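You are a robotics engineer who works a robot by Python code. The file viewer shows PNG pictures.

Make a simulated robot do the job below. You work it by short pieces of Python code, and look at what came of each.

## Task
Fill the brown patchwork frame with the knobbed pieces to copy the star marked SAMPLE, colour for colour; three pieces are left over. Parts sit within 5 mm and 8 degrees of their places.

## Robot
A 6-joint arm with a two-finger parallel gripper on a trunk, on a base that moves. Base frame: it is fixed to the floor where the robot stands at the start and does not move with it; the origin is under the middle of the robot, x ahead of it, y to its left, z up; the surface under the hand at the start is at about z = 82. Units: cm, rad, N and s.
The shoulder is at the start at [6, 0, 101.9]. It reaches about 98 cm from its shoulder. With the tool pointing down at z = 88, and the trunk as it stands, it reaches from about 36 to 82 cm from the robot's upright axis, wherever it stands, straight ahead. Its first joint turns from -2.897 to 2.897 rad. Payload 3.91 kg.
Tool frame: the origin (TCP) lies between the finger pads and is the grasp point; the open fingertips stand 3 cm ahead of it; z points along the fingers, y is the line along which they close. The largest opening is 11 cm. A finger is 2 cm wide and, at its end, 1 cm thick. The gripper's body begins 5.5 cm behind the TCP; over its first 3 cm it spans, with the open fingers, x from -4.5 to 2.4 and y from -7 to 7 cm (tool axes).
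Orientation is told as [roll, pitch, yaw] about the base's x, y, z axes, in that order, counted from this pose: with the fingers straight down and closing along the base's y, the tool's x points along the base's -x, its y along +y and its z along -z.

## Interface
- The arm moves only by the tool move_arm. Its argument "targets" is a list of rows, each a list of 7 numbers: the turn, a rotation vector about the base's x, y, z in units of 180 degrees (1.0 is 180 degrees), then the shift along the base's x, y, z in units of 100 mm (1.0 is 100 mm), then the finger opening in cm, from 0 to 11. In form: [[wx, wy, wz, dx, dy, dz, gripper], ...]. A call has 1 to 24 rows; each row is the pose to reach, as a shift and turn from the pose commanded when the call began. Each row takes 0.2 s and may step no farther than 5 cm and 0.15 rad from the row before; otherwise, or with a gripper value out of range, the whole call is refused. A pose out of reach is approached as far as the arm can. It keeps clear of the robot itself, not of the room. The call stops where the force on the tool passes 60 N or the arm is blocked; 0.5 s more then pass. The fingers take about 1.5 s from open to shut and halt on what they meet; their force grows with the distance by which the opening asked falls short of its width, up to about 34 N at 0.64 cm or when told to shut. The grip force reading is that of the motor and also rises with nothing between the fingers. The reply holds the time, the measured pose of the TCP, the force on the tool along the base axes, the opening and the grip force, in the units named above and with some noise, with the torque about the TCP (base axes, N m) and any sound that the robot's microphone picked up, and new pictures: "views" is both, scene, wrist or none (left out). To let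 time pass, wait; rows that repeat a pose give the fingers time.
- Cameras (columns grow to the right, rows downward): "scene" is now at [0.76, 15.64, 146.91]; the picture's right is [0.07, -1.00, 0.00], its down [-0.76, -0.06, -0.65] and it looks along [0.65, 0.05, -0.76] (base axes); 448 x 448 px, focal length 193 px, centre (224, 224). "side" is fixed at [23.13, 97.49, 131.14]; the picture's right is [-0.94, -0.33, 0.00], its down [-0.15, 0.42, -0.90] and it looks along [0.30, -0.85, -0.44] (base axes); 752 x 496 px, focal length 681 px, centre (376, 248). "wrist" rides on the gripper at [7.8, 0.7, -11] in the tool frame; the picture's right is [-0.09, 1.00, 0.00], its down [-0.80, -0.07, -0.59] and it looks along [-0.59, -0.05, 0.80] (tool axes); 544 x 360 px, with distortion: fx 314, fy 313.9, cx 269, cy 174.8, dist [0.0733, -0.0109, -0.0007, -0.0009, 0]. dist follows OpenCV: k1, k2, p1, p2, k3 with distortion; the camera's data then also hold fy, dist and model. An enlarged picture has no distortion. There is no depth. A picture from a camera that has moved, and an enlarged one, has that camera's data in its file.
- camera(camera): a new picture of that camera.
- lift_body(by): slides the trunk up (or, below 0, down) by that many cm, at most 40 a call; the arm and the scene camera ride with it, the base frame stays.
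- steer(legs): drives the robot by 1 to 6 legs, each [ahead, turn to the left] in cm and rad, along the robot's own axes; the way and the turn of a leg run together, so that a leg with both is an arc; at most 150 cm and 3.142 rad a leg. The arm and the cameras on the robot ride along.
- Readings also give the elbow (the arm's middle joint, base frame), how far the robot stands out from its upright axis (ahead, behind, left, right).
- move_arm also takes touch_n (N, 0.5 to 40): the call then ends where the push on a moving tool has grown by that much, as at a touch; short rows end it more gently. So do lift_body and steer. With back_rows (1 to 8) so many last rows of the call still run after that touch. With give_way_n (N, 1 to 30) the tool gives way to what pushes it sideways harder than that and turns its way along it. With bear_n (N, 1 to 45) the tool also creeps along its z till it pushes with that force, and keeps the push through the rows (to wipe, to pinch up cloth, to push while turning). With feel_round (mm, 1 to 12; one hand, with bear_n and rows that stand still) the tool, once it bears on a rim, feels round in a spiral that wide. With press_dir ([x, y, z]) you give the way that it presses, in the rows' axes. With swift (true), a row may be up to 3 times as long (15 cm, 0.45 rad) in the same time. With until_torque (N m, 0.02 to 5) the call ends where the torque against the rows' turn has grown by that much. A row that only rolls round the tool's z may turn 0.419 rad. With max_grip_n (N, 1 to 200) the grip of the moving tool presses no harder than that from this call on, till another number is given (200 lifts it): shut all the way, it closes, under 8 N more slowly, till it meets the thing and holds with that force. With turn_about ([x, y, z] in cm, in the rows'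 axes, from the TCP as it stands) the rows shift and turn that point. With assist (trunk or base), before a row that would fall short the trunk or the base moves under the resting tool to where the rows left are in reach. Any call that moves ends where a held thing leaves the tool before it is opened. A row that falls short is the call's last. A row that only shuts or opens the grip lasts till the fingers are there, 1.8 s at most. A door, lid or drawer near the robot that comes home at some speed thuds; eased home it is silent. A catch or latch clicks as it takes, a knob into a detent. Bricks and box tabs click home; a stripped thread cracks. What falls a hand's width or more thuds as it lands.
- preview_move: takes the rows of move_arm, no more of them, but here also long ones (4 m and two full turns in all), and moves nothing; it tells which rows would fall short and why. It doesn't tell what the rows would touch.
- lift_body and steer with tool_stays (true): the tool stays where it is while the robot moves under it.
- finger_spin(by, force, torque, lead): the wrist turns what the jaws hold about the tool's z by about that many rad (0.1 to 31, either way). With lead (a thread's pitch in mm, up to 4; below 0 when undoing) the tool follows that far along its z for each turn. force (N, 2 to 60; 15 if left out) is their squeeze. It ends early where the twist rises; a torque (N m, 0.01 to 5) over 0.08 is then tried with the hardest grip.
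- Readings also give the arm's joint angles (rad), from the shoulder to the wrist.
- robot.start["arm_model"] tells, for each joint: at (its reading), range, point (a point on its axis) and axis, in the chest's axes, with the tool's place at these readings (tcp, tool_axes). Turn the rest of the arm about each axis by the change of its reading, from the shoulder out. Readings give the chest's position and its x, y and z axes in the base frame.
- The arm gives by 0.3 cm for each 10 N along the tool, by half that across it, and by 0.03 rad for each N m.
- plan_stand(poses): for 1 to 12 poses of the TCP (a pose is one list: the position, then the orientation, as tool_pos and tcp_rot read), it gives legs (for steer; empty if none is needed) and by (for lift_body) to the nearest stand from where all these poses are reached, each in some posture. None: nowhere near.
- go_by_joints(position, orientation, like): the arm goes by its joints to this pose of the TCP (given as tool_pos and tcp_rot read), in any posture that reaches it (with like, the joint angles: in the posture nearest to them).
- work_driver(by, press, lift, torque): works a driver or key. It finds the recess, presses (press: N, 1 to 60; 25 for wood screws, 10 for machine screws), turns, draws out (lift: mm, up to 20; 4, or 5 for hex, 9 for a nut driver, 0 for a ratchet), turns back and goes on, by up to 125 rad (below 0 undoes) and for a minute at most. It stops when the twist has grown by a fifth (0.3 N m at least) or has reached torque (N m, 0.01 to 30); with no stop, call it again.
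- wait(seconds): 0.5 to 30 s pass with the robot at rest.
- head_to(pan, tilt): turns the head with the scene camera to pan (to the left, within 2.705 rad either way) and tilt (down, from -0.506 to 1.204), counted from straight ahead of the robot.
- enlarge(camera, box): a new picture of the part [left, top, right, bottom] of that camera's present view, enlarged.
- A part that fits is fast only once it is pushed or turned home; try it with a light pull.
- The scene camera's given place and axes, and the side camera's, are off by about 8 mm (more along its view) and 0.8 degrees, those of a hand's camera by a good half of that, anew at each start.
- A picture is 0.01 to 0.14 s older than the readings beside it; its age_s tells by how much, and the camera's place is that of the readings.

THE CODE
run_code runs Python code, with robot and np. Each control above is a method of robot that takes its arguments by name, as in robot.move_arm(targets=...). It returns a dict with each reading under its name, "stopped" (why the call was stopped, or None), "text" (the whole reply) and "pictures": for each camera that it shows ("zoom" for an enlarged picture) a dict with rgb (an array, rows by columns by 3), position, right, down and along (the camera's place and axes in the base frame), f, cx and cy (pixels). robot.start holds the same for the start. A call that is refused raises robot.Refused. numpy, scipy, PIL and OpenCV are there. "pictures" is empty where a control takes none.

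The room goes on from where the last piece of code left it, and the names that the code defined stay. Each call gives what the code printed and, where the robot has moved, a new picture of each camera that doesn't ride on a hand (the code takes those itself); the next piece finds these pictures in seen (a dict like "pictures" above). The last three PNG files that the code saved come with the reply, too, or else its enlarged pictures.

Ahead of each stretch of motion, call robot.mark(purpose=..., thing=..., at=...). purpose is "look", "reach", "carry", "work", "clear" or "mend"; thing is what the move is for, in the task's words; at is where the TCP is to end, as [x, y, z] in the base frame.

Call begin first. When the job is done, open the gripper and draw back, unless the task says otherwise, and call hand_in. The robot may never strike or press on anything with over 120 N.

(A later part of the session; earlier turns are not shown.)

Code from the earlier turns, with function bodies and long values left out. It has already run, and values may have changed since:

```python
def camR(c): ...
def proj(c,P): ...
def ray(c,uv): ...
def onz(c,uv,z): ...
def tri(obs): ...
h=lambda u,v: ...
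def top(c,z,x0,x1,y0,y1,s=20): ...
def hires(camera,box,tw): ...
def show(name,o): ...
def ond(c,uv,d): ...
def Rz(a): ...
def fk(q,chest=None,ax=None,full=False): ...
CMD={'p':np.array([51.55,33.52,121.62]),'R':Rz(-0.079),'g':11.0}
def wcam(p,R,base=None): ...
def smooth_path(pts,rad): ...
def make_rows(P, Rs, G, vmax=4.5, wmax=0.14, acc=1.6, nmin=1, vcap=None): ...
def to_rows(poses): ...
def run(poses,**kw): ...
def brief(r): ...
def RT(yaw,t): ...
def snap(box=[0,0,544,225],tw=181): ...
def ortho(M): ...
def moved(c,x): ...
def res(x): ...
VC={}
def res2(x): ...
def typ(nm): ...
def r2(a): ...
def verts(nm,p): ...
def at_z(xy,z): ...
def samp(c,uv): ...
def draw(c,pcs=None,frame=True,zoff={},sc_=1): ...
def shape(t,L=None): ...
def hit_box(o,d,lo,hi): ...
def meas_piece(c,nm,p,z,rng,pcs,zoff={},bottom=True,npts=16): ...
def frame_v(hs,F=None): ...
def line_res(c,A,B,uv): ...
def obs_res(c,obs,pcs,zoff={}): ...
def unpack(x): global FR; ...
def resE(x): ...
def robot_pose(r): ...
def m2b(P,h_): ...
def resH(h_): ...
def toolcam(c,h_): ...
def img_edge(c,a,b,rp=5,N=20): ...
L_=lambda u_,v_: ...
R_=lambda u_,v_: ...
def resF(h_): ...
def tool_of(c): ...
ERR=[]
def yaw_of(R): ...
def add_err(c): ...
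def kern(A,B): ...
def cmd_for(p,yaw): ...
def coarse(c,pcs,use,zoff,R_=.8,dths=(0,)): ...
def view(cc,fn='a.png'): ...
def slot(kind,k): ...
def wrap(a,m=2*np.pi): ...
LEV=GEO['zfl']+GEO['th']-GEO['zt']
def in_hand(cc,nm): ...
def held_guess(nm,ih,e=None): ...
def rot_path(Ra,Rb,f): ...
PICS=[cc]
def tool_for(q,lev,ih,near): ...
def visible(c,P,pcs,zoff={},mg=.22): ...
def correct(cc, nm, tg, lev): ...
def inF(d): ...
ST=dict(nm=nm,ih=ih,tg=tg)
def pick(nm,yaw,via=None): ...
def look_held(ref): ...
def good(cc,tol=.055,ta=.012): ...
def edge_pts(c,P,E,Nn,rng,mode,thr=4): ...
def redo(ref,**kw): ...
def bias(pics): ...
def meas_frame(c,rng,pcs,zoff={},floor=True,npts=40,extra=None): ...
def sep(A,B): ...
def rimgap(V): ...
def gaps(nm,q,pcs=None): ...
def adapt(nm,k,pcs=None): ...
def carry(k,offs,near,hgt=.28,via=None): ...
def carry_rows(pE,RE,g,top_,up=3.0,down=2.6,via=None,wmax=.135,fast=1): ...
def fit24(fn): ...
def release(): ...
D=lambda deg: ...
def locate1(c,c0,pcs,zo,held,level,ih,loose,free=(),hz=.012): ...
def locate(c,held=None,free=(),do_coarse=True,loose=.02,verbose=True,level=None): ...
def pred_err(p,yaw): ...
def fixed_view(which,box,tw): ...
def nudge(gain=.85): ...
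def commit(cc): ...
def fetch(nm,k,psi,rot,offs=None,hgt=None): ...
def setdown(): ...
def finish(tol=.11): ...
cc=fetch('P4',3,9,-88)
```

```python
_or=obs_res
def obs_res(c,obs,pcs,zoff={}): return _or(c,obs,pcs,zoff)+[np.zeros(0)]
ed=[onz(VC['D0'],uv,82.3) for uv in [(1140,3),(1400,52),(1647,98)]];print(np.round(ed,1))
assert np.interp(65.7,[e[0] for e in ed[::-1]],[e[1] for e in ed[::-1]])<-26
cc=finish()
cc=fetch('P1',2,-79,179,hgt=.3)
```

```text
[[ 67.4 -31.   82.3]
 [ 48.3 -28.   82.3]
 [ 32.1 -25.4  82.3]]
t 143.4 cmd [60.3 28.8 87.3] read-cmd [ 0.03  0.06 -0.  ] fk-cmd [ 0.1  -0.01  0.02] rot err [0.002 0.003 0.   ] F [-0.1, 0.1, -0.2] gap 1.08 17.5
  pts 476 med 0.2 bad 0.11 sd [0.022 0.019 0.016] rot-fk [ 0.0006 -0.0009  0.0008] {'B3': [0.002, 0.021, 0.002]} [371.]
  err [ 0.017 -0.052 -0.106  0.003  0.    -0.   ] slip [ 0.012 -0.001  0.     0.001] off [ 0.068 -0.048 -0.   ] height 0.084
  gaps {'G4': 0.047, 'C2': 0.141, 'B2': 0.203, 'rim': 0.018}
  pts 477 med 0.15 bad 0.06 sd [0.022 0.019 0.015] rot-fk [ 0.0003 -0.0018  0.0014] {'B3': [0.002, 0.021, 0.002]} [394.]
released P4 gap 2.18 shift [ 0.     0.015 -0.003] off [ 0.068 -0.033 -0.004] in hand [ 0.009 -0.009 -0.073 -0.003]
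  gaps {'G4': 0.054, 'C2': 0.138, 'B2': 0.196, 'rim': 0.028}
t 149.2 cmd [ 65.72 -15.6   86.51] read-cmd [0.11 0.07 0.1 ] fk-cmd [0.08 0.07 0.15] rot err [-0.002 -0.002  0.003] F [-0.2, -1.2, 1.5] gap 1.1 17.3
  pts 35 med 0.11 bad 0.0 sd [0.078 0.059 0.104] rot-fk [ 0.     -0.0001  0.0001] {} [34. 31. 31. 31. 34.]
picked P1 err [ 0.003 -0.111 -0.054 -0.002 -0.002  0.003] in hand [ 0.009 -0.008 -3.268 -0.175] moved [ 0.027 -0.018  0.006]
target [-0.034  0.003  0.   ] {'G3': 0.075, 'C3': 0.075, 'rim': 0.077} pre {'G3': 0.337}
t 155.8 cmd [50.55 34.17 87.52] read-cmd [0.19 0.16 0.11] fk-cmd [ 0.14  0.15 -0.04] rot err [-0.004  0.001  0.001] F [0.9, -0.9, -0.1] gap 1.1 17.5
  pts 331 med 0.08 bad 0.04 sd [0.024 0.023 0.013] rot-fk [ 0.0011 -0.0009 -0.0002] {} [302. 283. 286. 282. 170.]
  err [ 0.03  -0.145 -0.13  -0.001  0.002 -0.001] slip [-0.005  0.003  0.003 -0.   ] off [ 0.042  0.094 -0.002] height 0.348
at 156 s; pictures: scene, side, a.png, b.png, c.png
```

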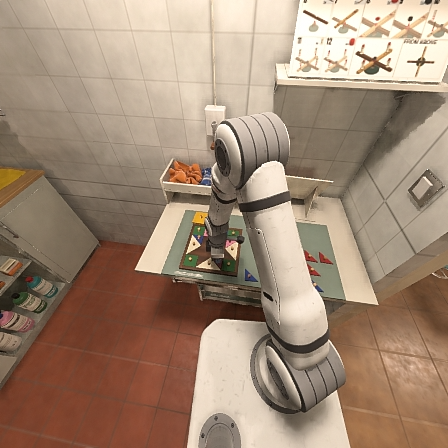

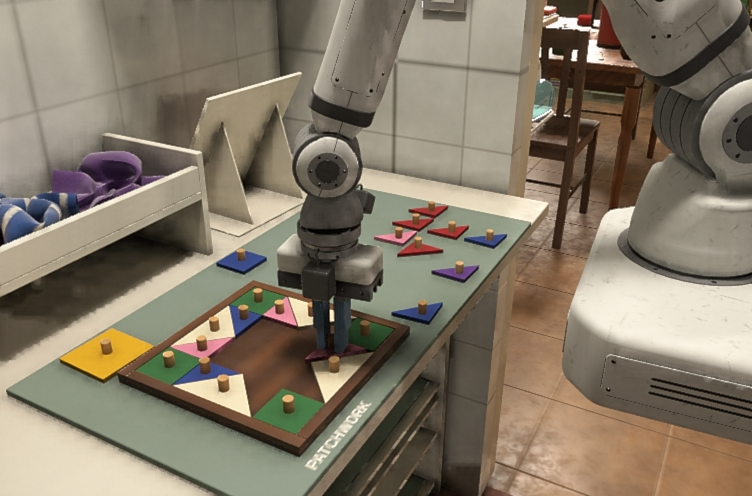

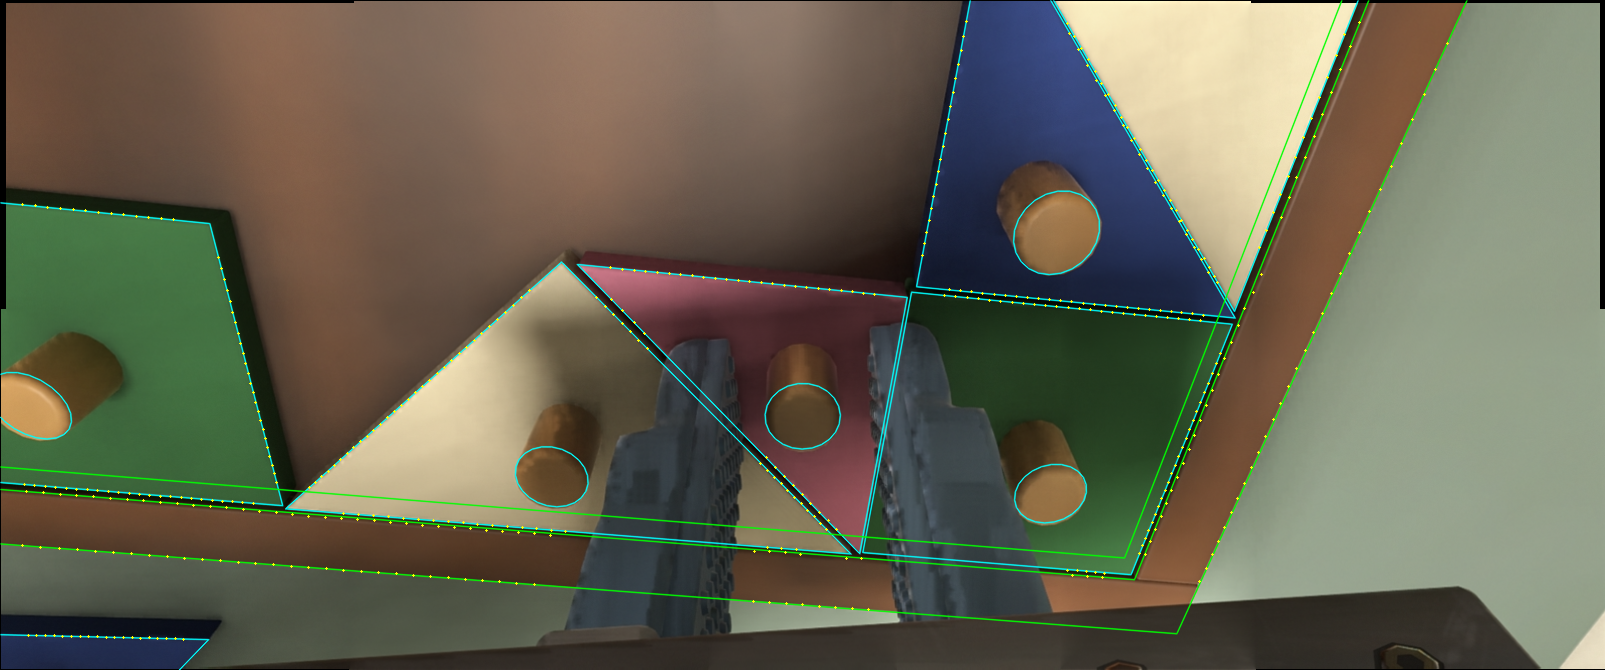

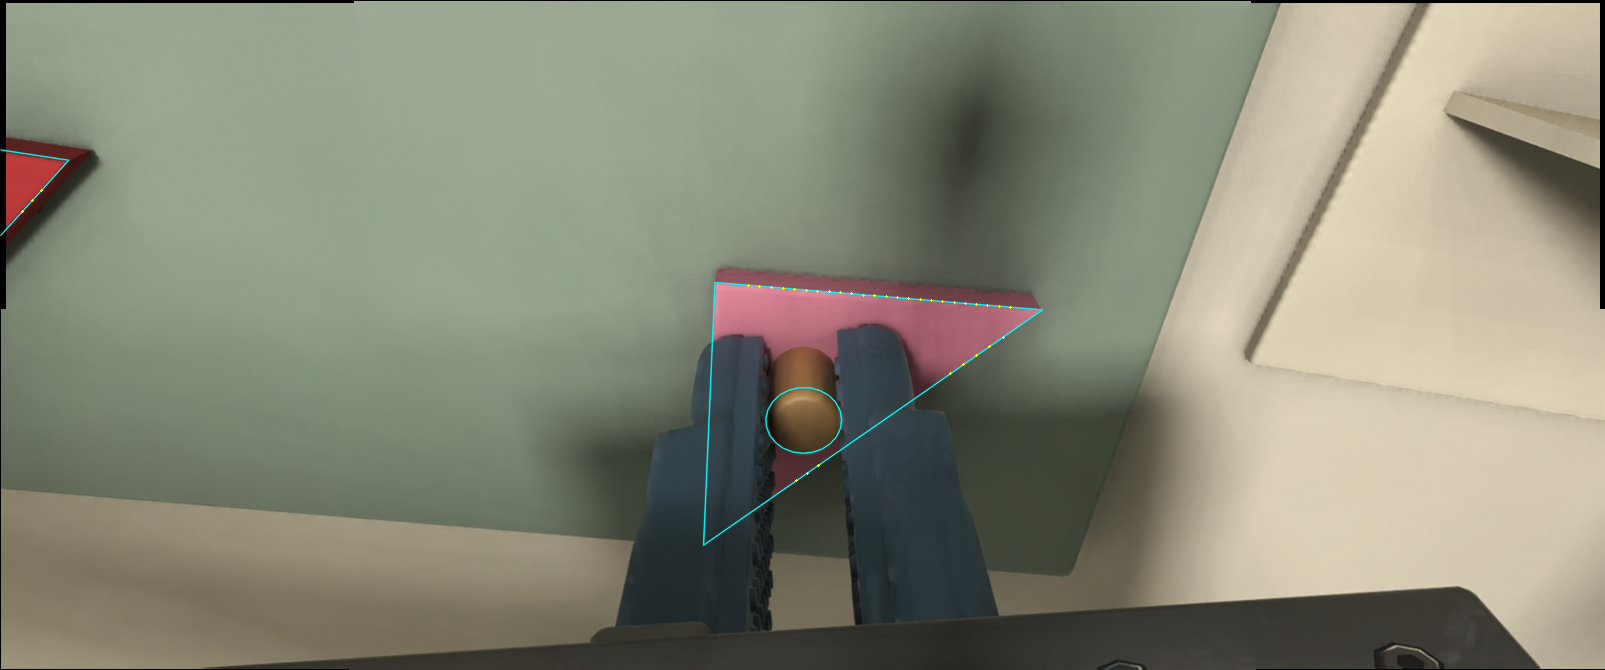

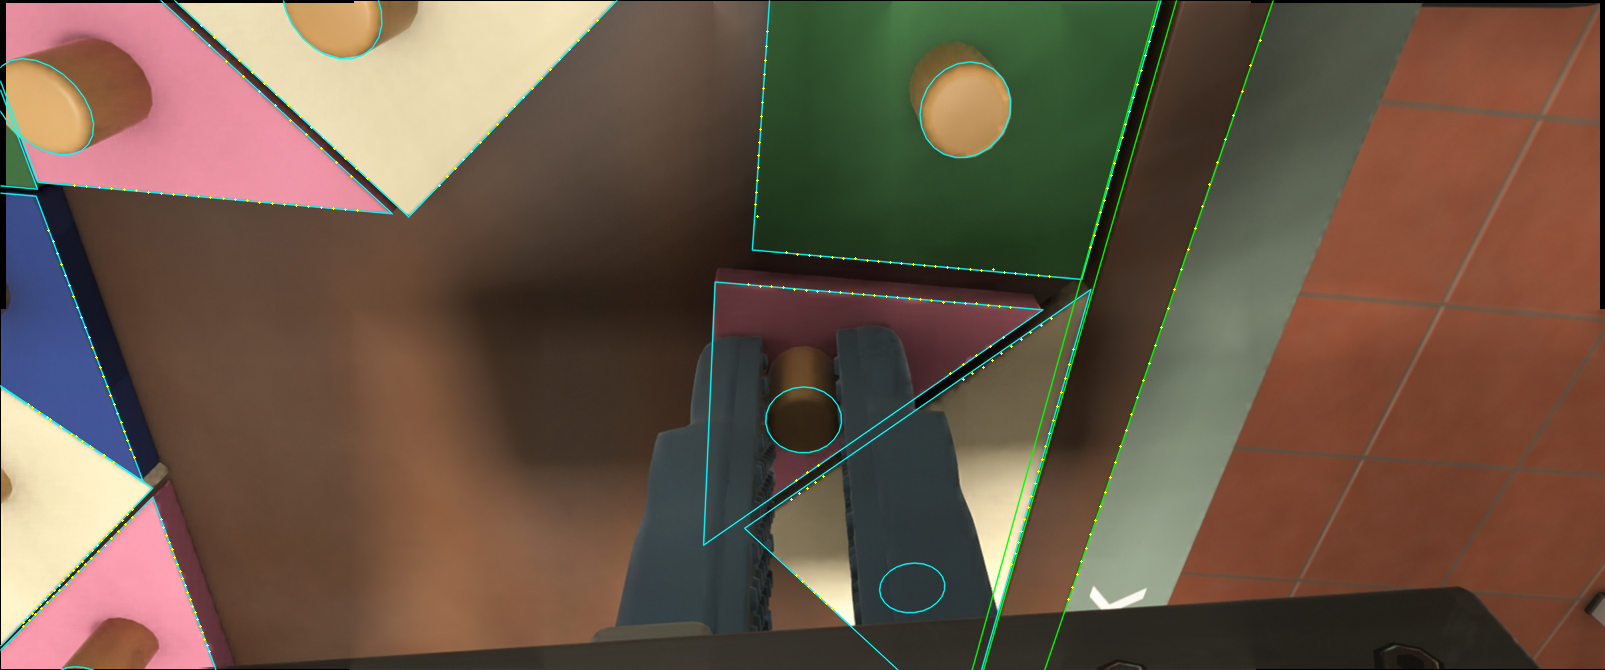

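```python
cc=finish()
cc=fetch('B4',2,65,-86)
```

```text
t 156.9 cmd [49.79 34.01 87.2 ] read-cmd [ 0.04 -0.03  0.1 ] fk-cmd [-0.    0.06 -0.04] rot err [-0.004  0.001 -0.001] F [-0.4, -0.1, -0.4] gap 1.1 17.5
  pts 252 med 0.1 bad 0.03 sd [0.025 0.024 0.014] rot-fk [ 0.0008 -0.0021 -0.0008] {'C3': [0.006, 0.021, -0.0]} [232.]
  err [ 0.014 -0.243 -0.099 -0.002  0.002 -0.003] slip [-0.    -0.001 -0.001 -0.001] off [ 0.027 -0.044 -0.003] height 0.05
  gaps {'G3': 0.061, 'C3': 0.153, 'rim': 0.092}
  pts 258 med 0.06 bad 0.03 sd [0.025 0.025 0.014] rot-fk [ 0.0003 -0.0001 -0.0001] {} [236.]
released P1 gap 2.2 shift [-0.015  0.018 -0.   ] off [ 0.012 -0.026 -0.003] in hand [-0.005  0.015 -0.005 -0.001]
  gaps {'G3': 0.079, 'C3': 0.129, 'rim': 0.076}
t 162.3 cmd [39.11 -3.47 86.47] read-cmd [-0.11  0.03  0.17] fk-cmd [-0.07  0.08  0.05] rot err [0.001 0.003 0.004] F [-0.3, -0.6, 7.7] gap 1.05 17.8
  pts 129 med 0.06 bad 0.01 sd [0.034 0.04  0.04 ] rot-fk [-0.      0.0002  0.    ] {} [124. 124. 124.  40. 124.]
picked B4 err [-0.186 -0.346  0.036  0.002  0.005  0.002] in hand [ 0.018  0.012 -3.315 -2.775] moved [-0.078  0.048  0.009]
target [-0.039 -0.024  0.   ] {'G2': 0.075, 'C3': 0.076, 'P1': 0.208, 'rim': 0.072} pre {'G2': 0.337}
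t 166.5 cmd [51.78 41.2  87.52] read-cmd [ 0.16  0.05 -0.19] fk-cmd [ 0.16  0.   -0.09] rot err [0.    0.001 0.001] F [0.6, -0.4, -0.1] gap 1.05 17.6
  pts 428 med 0.12 bad 0.05 sd [0.022 0.016 0.013] rot-fk [ 0.0022 -0.0009  0.    ] {} [366. 366. 366. 367. 377.]
  err [-0.003 -0.071 -0.168  0.003  0.002  0.   ] slip [-0.001 -0.013 -0.002 -0.001] off [ 0.109 -0.018 -0.001] height 0.252
at 167 s; pictures: scene, side, a.png, b.png, c.png
```

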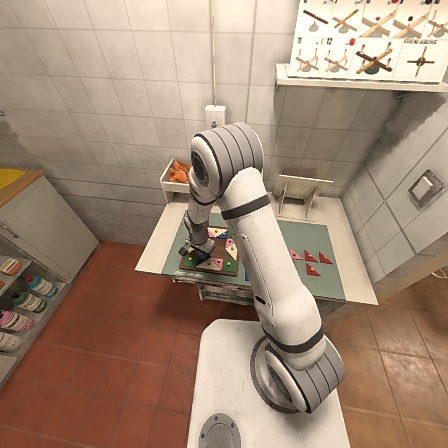

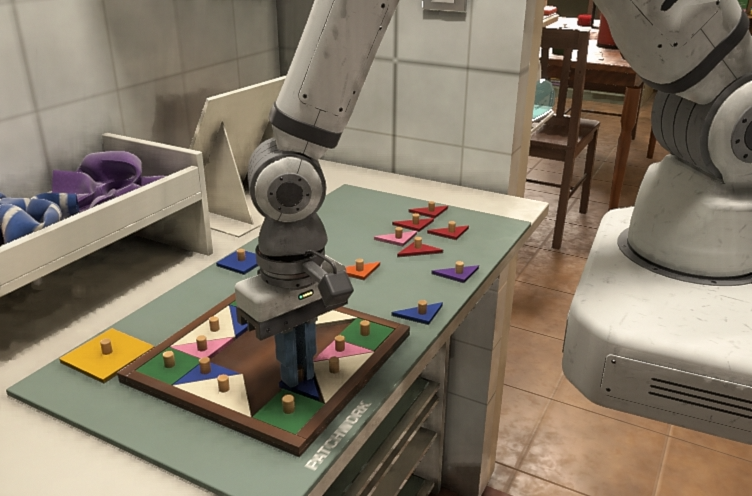

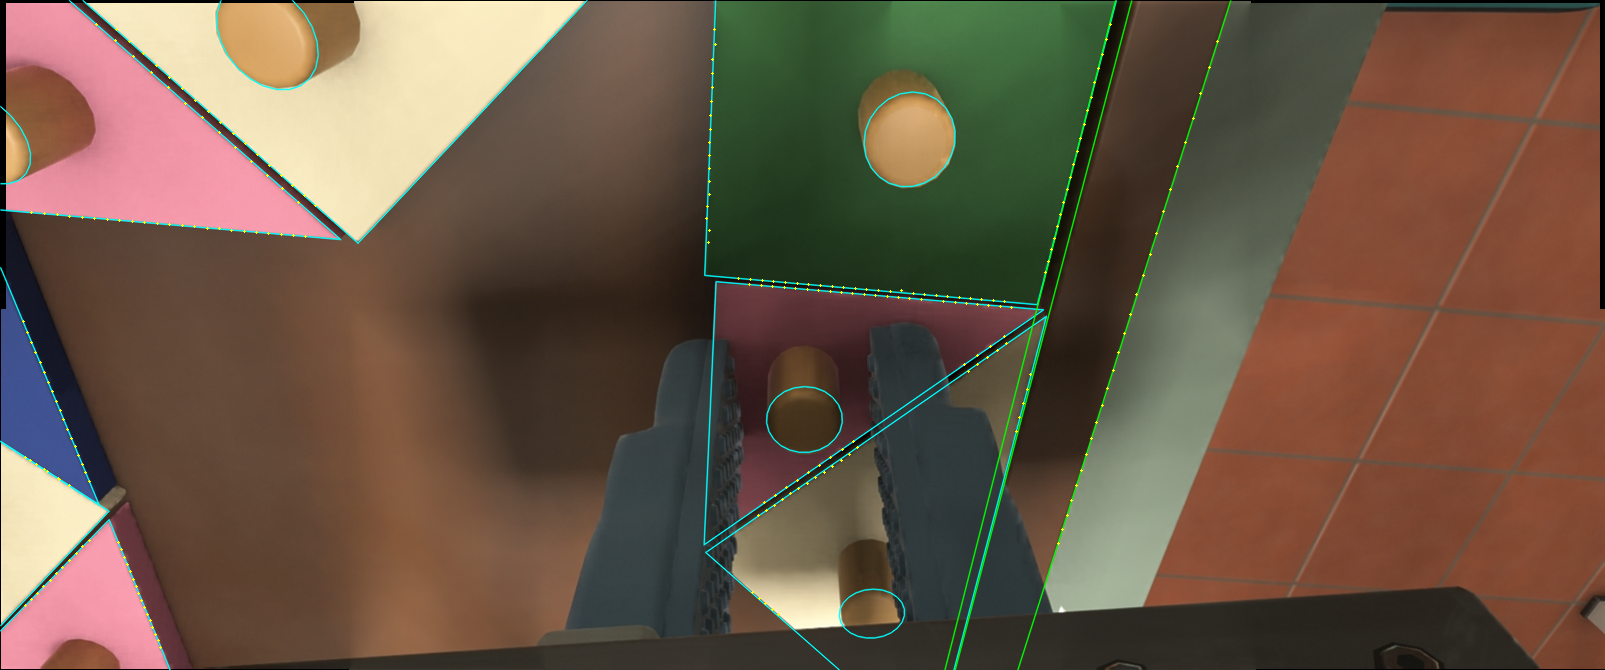

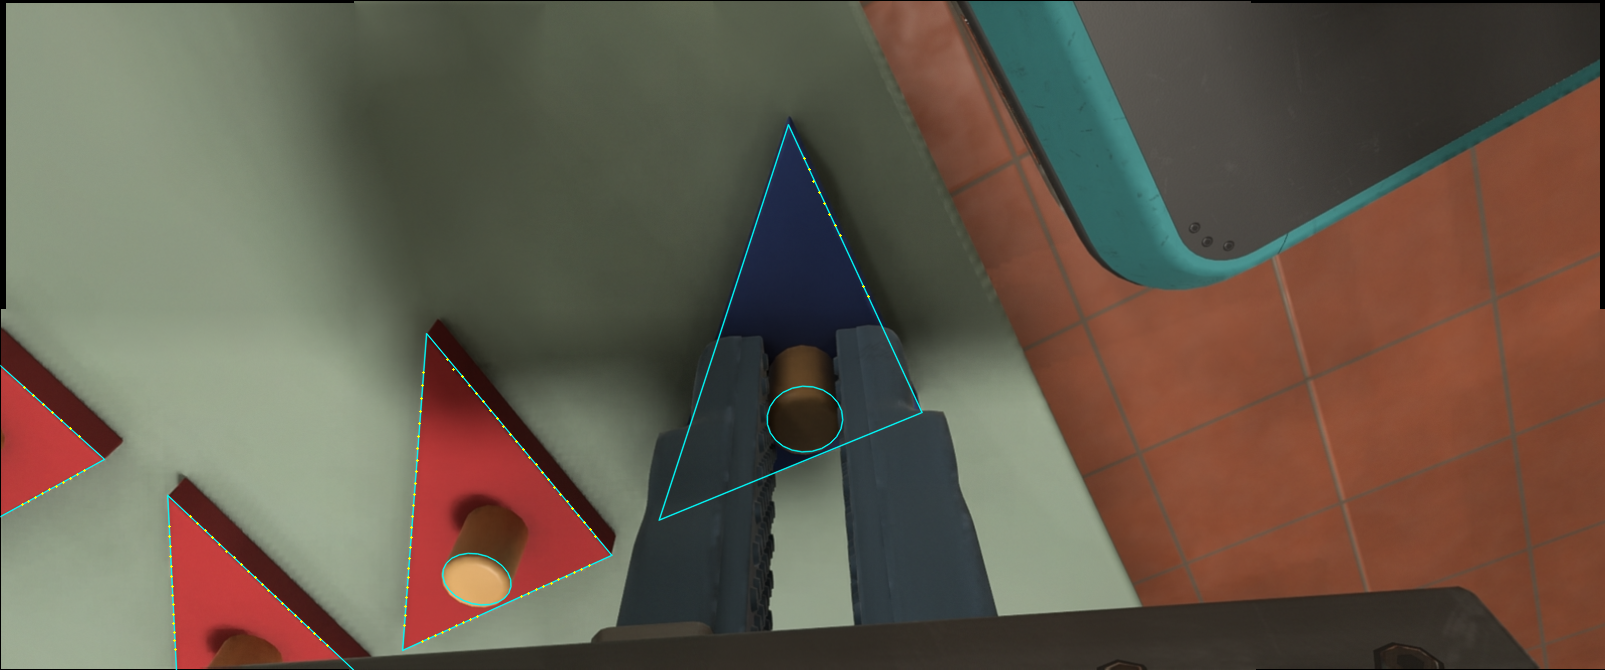

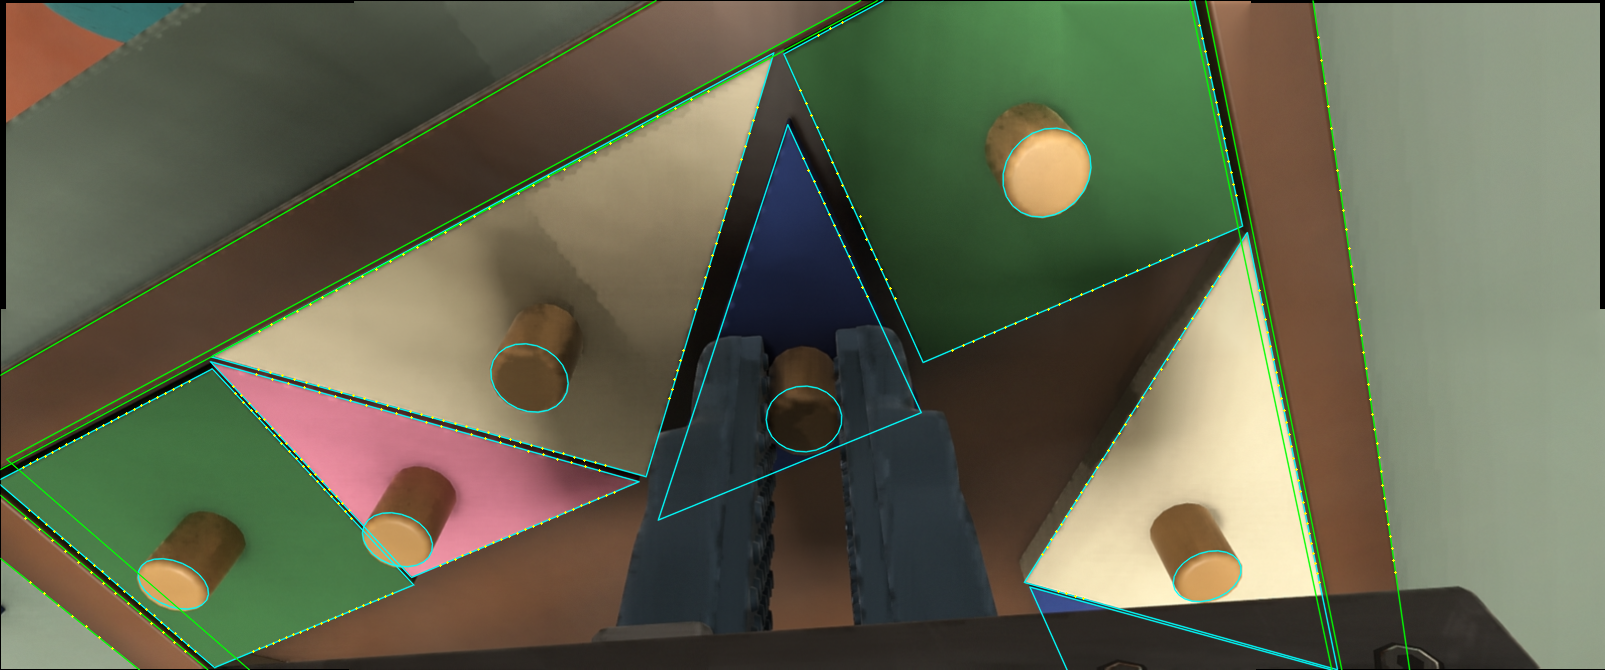

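```python
cc=finish()
cc=fetch('P2',1,-21,89)
```

```text
t 167.4 cmd [51.09 41.58 87.28] read-cmd [-0.04  0.02 -0.05] fk-cmd [ 0.06  0.04 -0.1 ] rot err [-0.001  0.002  0.002] F [-0.9, 1.0, 0.2] gap 1.05 17.6
  pts 427 med 0.14 bad 0.05 sd [0.019 0.017 0.014] rot-fk [ 0.0012 -0.0008 -0.0006] {'C3': [0.015, 0.023, -0.002]} [373.]
  err [-0.143 -0.058 -0.199  0.002  0.002 -0.001] slip [-0.002 -0.013 -0.003 -0.001] off [-0.082 -0.02  -0.001] height -0.022
  gaps {'G2': 0.085, 'C3': -0.02, 'P1': 0.234, 'rim': -0.004}
  pts 409 med 0.1 bad 0.05 sd [0.019 0.016 0.014] rot-fk [ 0.0015 -0.0009 -0.0006] {} [364.]
released B4 gap 2.15 shift [ 0.021  0.01  -0.001] off [-0.061 -0.01  -0.002] in hand [ 0.005  0.008  0.033 -0.002]
  gaps {'G2': 0.071, 'C3': -0.005, 'P1': 0.226, 'rim': 0.018}
t 173.0 cmd [53.19  0.51 86.52] read-cmd [0.03 0.03 0.04] fk-cmd [ 0.17 -0.02  0.08] rot err [0.001 0.002 0.001] F [-0.3, 0.0, 3.7] gap 1.09 17.6
  pts 247 med 0.12 bad 0.0 sd [0.028 0.024 0.022] rot-fk [ 0.0003 -0.0012 -0.0001] {'R2': [0.004, 0.025, 0.002], 'R3': [-0.01, -0.023, 0.001]} [232. 231. 232. 232. 232.]
picked P2 err [-0.092 -0.164 -0.047 -0.001 -0.002  0.003] in hand [-0.084  0.003 -3.288 -1.191] moved [-0.009 -0.002  0.005]
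target [-0.038 -0.005  0.   ] {'G2': 0.075, 'C4': 0.075, 'B1': 0.246, 'B4': 0.166, 'rim': 0.116} pre {'G2': 0.335}
t 177.1 cmd [55.01 43.76 87.46] read-cmd [ 0.02 -0.11 -0.07] fk-cmd [ 0.1  -0.05 -0.07] rot err [-0.002  0.001 -0.001] F [0.3, 0.4, 0.4] gap 1.09 17.9
  pts 483 med 0.11 bad 0.05 sd [0.017 0.02  0.013] rot-fk [ 0.0008  0.0014 -0.0012] {'G2': [0.029, 0.004, -0.002], 'B4': [0.031, -0.003, -0.002]} [435. 434. 434. 435. 434.]
  err [-0.017 -0.324 -0.195 -0.003  0.002 -0.002] slip [0.001 0.004 0.003 0.002] off [ 0.073 -0.128  0.   ] height 0.198
at 177 s; pictures: scene, side, a.png, b.png, c.png
```

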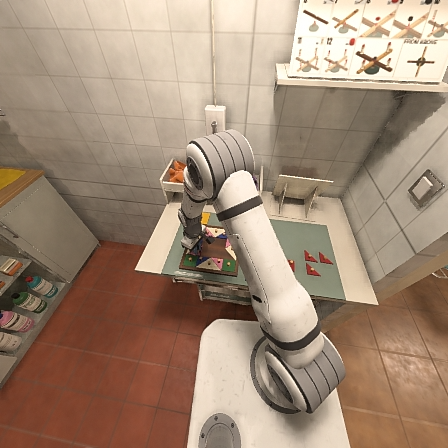

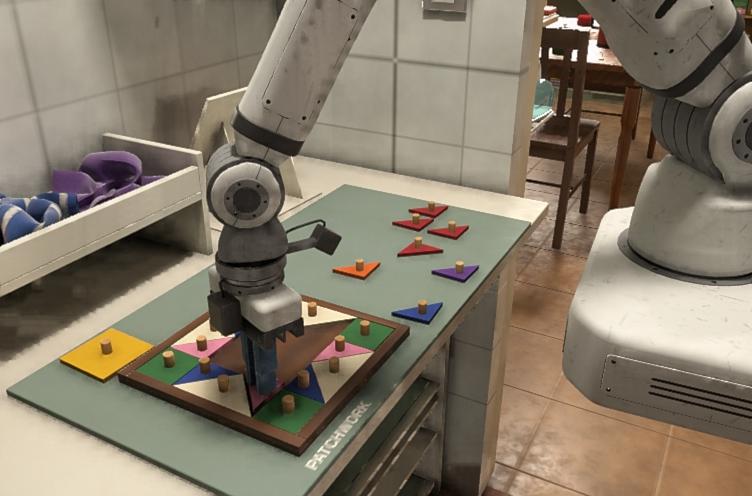

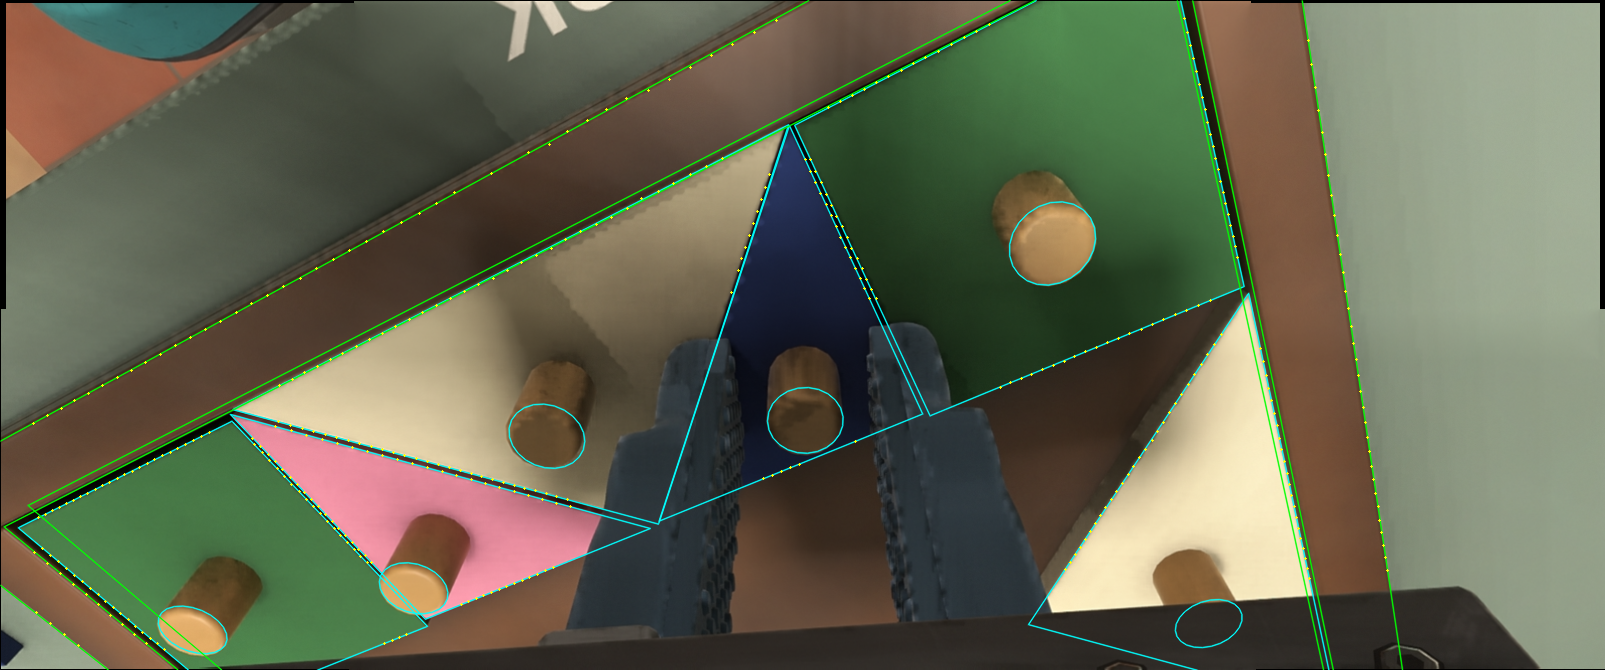

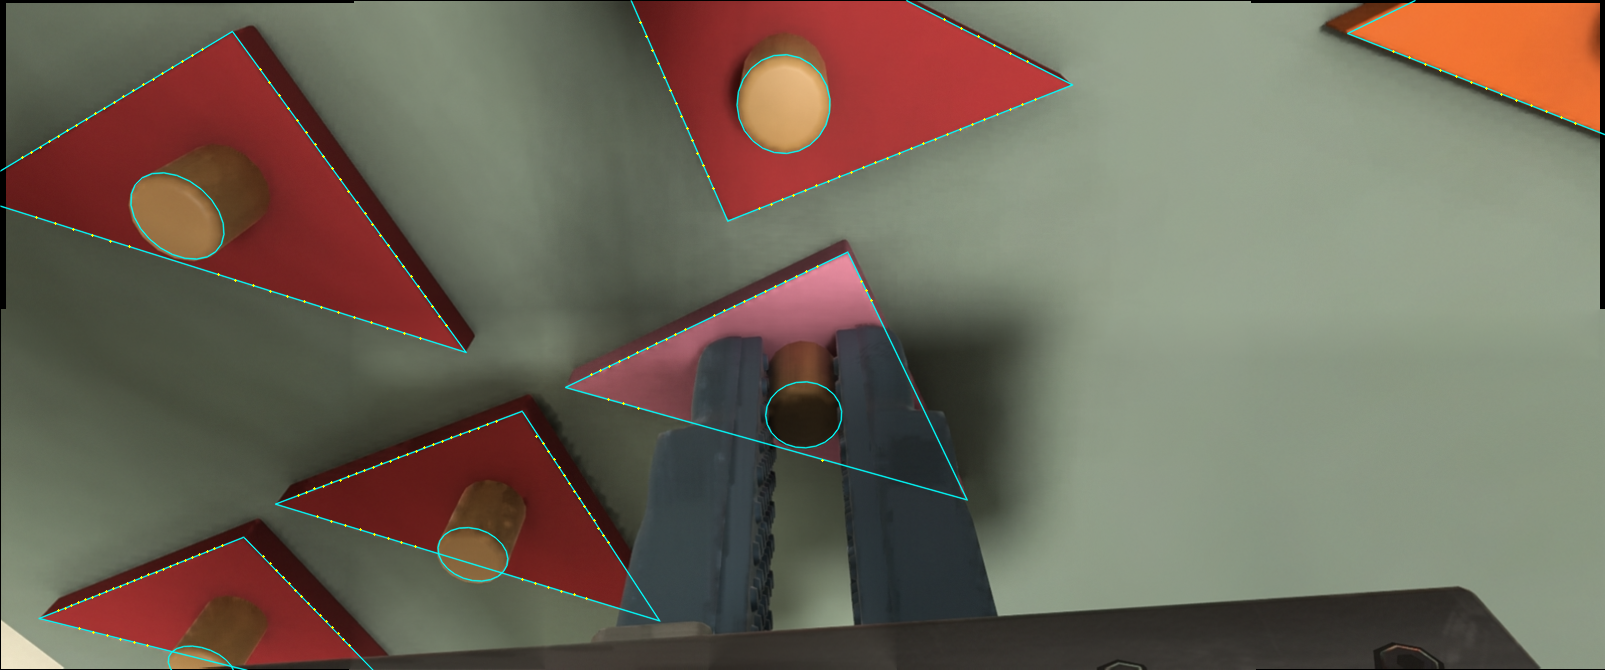

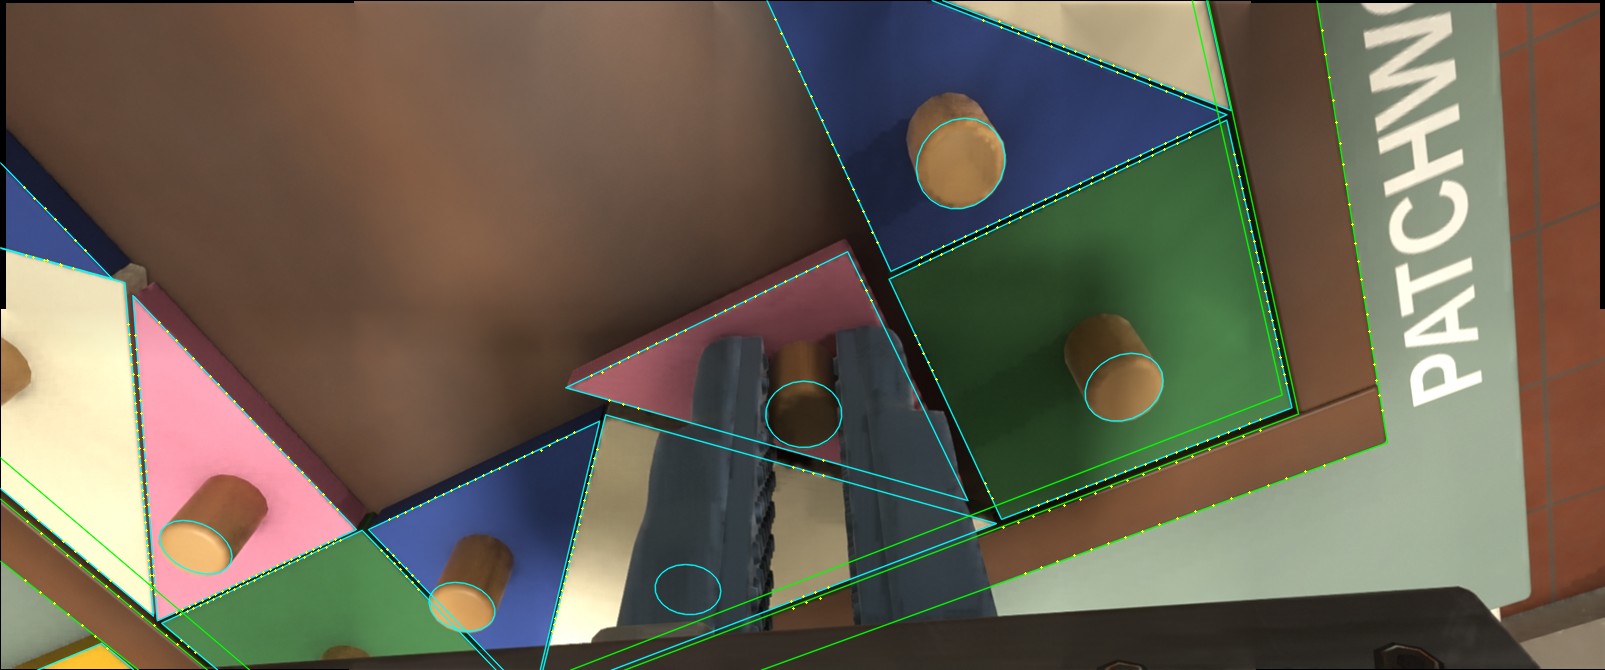

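```python
cc=finish()
cc=fetch('B3',3,35,-4)
```

```text
t 178.0 cmd [54.86 44.55 87.25] read-cmd [ 0.    0.03 -0.03] fk-cmd [ 0.01  0.02 -0.11] rot err [-0.003 -0.    -0.001] F [0.5, 0.4, 1.3] gap 1.09 16.9
  pts 426 med 0.1 bad 0.04 sd [0.019 0.021 0.015] rot-fk [ 0.0015  0.0008 -0.0025] {} [388.]
  err [-0.031 -0.226 -0.175 -0.003  0.002 -0.001] slip [ 0.005 -0.001 -0.001  0.002] off [0.013 0.037 0.   ] height 0.008
  gaps {'G2': 0.085, 'C4': 0.056, 'B1': 0.203, 'B4': 0.172, 'rim': 0.089}
  pts 427 med 0.1 bad 0.04 sd [0.019 0.021 0.015] rot-fk [ 0.0015  0.0008 -0.    ] {} [386.]
released P2 gap 2.16 shift [-0.04  -0.002 -0.002] off [-0.027  0.035 -0.002] in hand [ 0.008  0.042  0.003 -0.   ]
  gaps {'G2': 0.045, 'C4': 0.081, 'B1': 0.244, 'B4': 0.173, 'rim': 0.087}
t 183.0 cmd [43.22 21.65 86.59] read-cmd [ 0.14 -0.07 -0.01] fk-cmd [ 0.12  0.01 -0.02] rot err [-0.001 -0.002 -0.002] F [-0.7, -0.6, 1.2] gap 1.08 17.3
  pts 89 med 0.1 bad 0.0 sd [0.03  0.038 0.026] rot-fk [-0.0001 -0.0004  0.0002] {} [85. 83. 83. 84. 85.]
picked B3 err [-0.085 -0.217 -0.109  0.    -0.001 -0.002] in hand [-0.043  0.008 -3.296 -2.12 ] moved [ 0.031 -0.095 -0.007]
target [0.097 0.051 0.   ] {'G3': 0.074, 'C2': 0.074, 'P4': 0.283, 'P1': 0.251, 'rim': 0.162} pre {'G3': 0.334}
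t 185.7 cmd [53.15 30.9  87.5 ] read-cmd [-0.01  0.12  0.11] fk-cmd [-0.03  0.04  0.02] rot err [-0.003 -0.002 -0.002] F [0.7, 0.0, 0.5] gap 1.08 17.0
  pts 472 med 0.15 bad 0.03 sd [0.022 0.02  0.015] rot-fk [ 0.0032 -0.0007 -0.0017] {'G3': [0.026, 0.006, 0.0], 'P1': [0.03, 0.011, 0.0], 'C2': [0.003, 0.03, -0.001]} [410. 410. 409. 411. 410.]
  err [-0.194 -0.175 -0.062 -0.    -0.002 -0.003] slip [-0.006 -0.002  0.012  0.001] off [-0.046 -0.067 -0.002] height 0.369
at 186 s; pictures: scene, side, a.png, b.png, c.png
```

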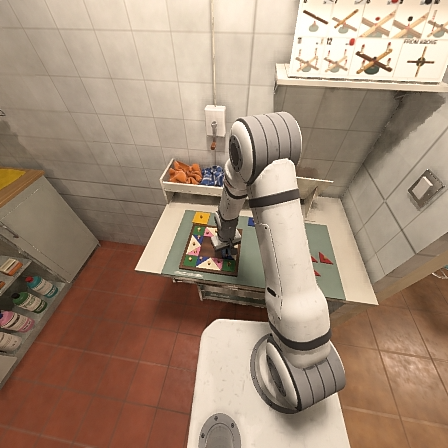

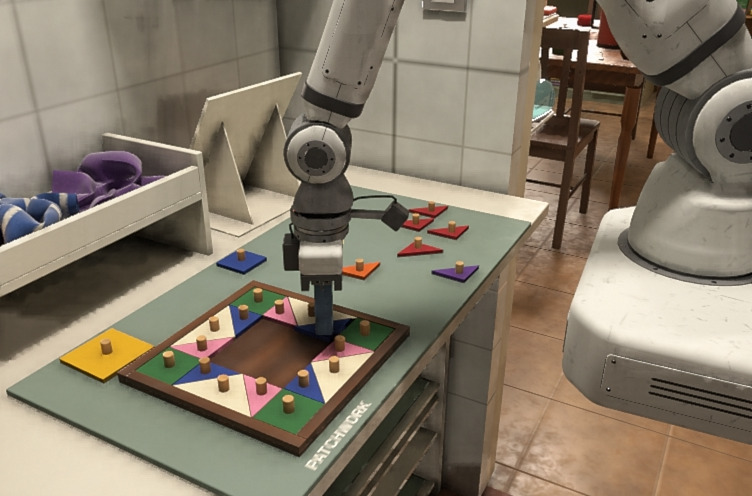

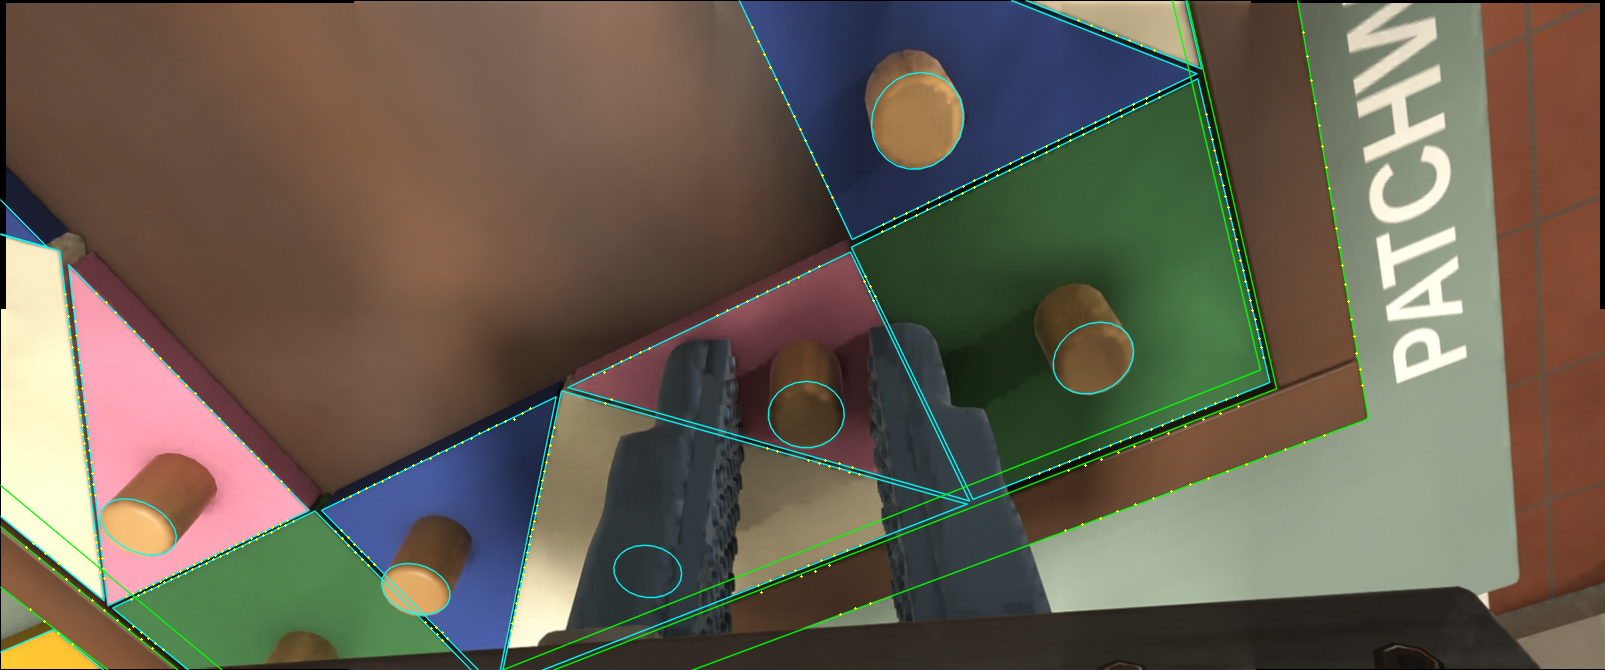

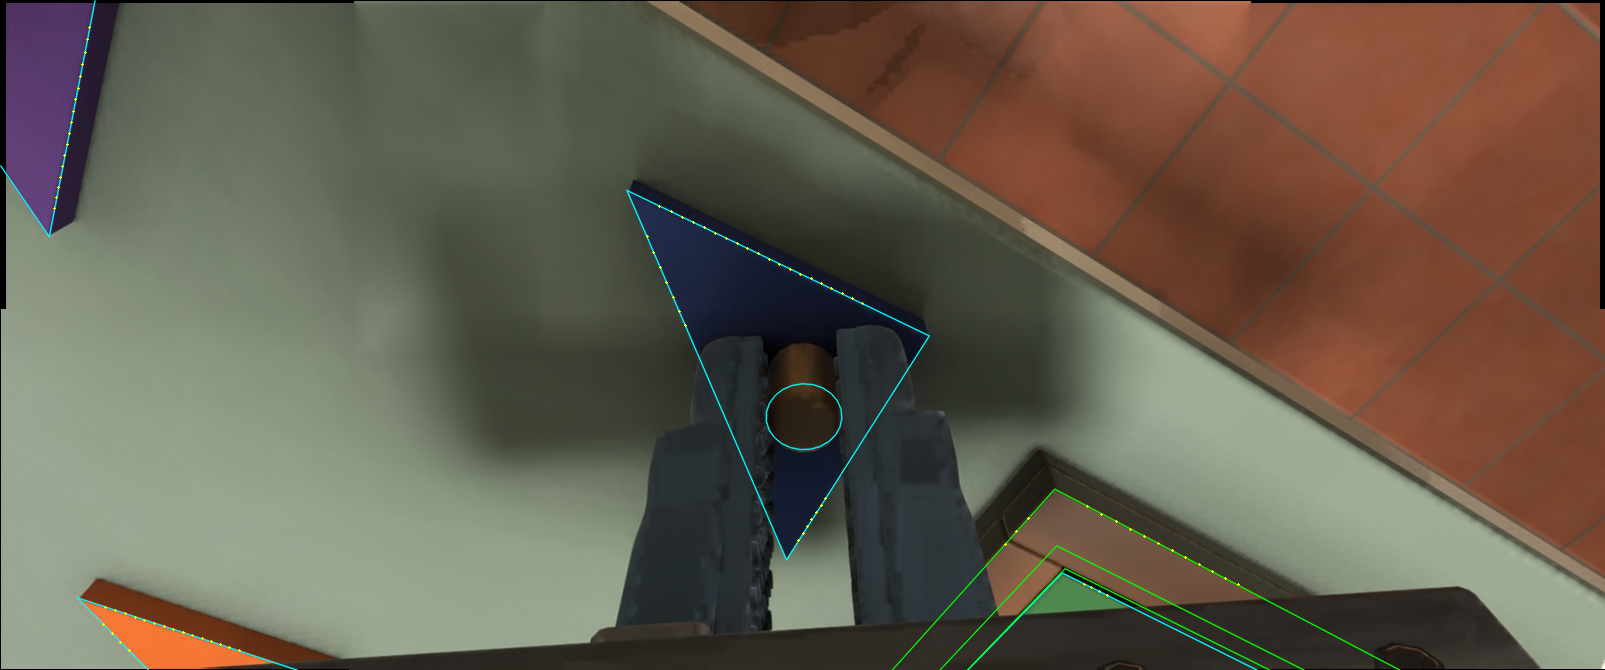

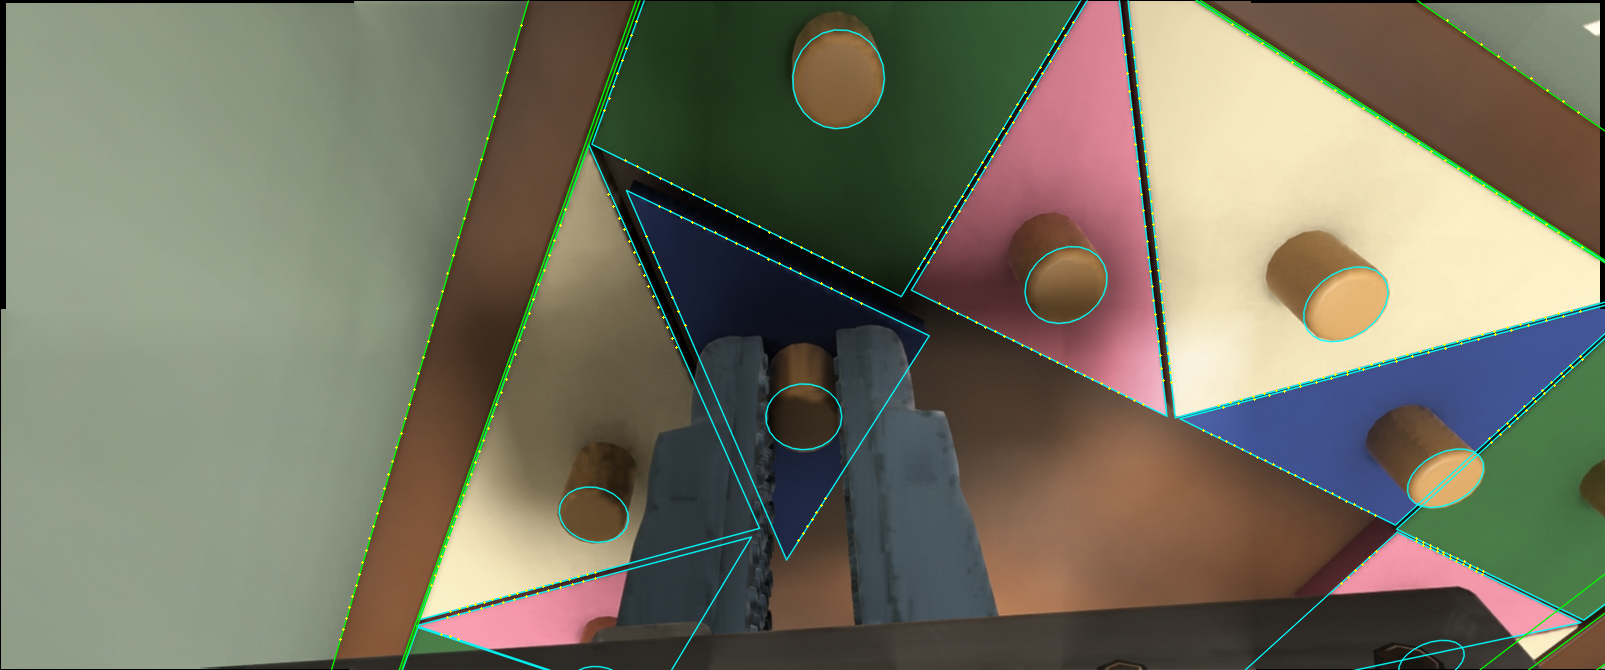

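```python
cc=finish()
cc=fetch('R1',0,38,-86,offs=[-.38,-.38])
```

```text
t 186.6 cmd [52.83 30.34 87.17] read-cmd [-0.08  0.1   0.12] fk-cmd [ 0.01  0.08 -0.02] rot err [-0.002 -0.001 -0.004] F [0.7, 0.5, 1.8] gap 1.08 17.5
  pts 422 med 0.12 bad 0.03 sd [0.022 0.019 0.016] rot-fk [ 0.003  -0.0009  0.0007] {} [381.]
  err [-0.164 -0.145 -0.093  0.    -0.002 -0.005] slip [ 0.003 -0.001  0.015 -0.001] off [ 0.005  0.011 -0.003] height 0.014
  gaps {'G3': 0.073, 'C2': 0.071, 'P4': 0.299, 'P1': 0.243, 'rim': 0.235}
  pts 429 med 0.11 bad 0.03 sd [0.023 0.018 0.016] rot-fk [ 0.0033 -0.0001  0.0001] {'G3': [-0.009, 0.029, -0.001]} [388.]
released B3 gap 2.18 shift [-0.004  0.026  0.006] off [0.001 0.037 0.003] in hand [ 0.023  0.039  0.011 -0.004]
  gaps {'G3': 0.072, 'C2': 0.093, 'P4': 0.344, 'P1': 0.223, 'rim': 0.252}
t 191.9 cmd [52.19 -5.61 86.5 ] read-cmd [0.01 0.12 0.06] fk-cmd [0.07 0.16 0.06] rot err [ 0.002  0.002 -0.   ] F [-1.6, 0.2, 2.8] gap 1.09 16.9
  pts 167 med 0.06 bad 0.0 sd [0.029 0.028 0.024] rot-fk [0.0007 0.0001 0.0002] {} [164. 164. 164.  65. 164.]
picked R1 err [-0.143 -0.225  0.017  0.002  0.003 -0.   ] in hand [-0.044  0.011 -3.327 -2.29 ] moved [-0.026  0.113  0.011]
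target [0.045 0.091 0.   ] {'G1': 0.051, 'C1': 0.172, 'C4': 0.194, 'B2': 0.158, 'B1': 0.081, 'P3': 0.08, 'P2': 0.25} pre {}
t 196.2 cmd [61.76 39.54 87.51] read-cmd [ 0.1   0.06 -0.15] fk-cmd [ 0.18  0.07 -0.03] rot err [-0.    -0.    -0.002] F [-0.3, -0.4, 0.7] gap 1.09 17.9
  pts 635 med 0.12 bad 0.0 sd [0.019 0.017 0.012] rot-fk [-0.0002 -0.0006 -0.0014] {'C3': [-0.023, -0.009, -0.002], 'B3': [0.002, 0.022, -0.001]} [563. 563. 488. 563. 514.]
  err [ 0.018  0.037 -0.174  0.    -0.003 -0.003] slip [ 0.03   0.002  0.001 -0.001] off [ 0.118  0.05  -0.005] height 0.231
at 196 s; pictures: scene, side, a.png, b.png, c.png
```

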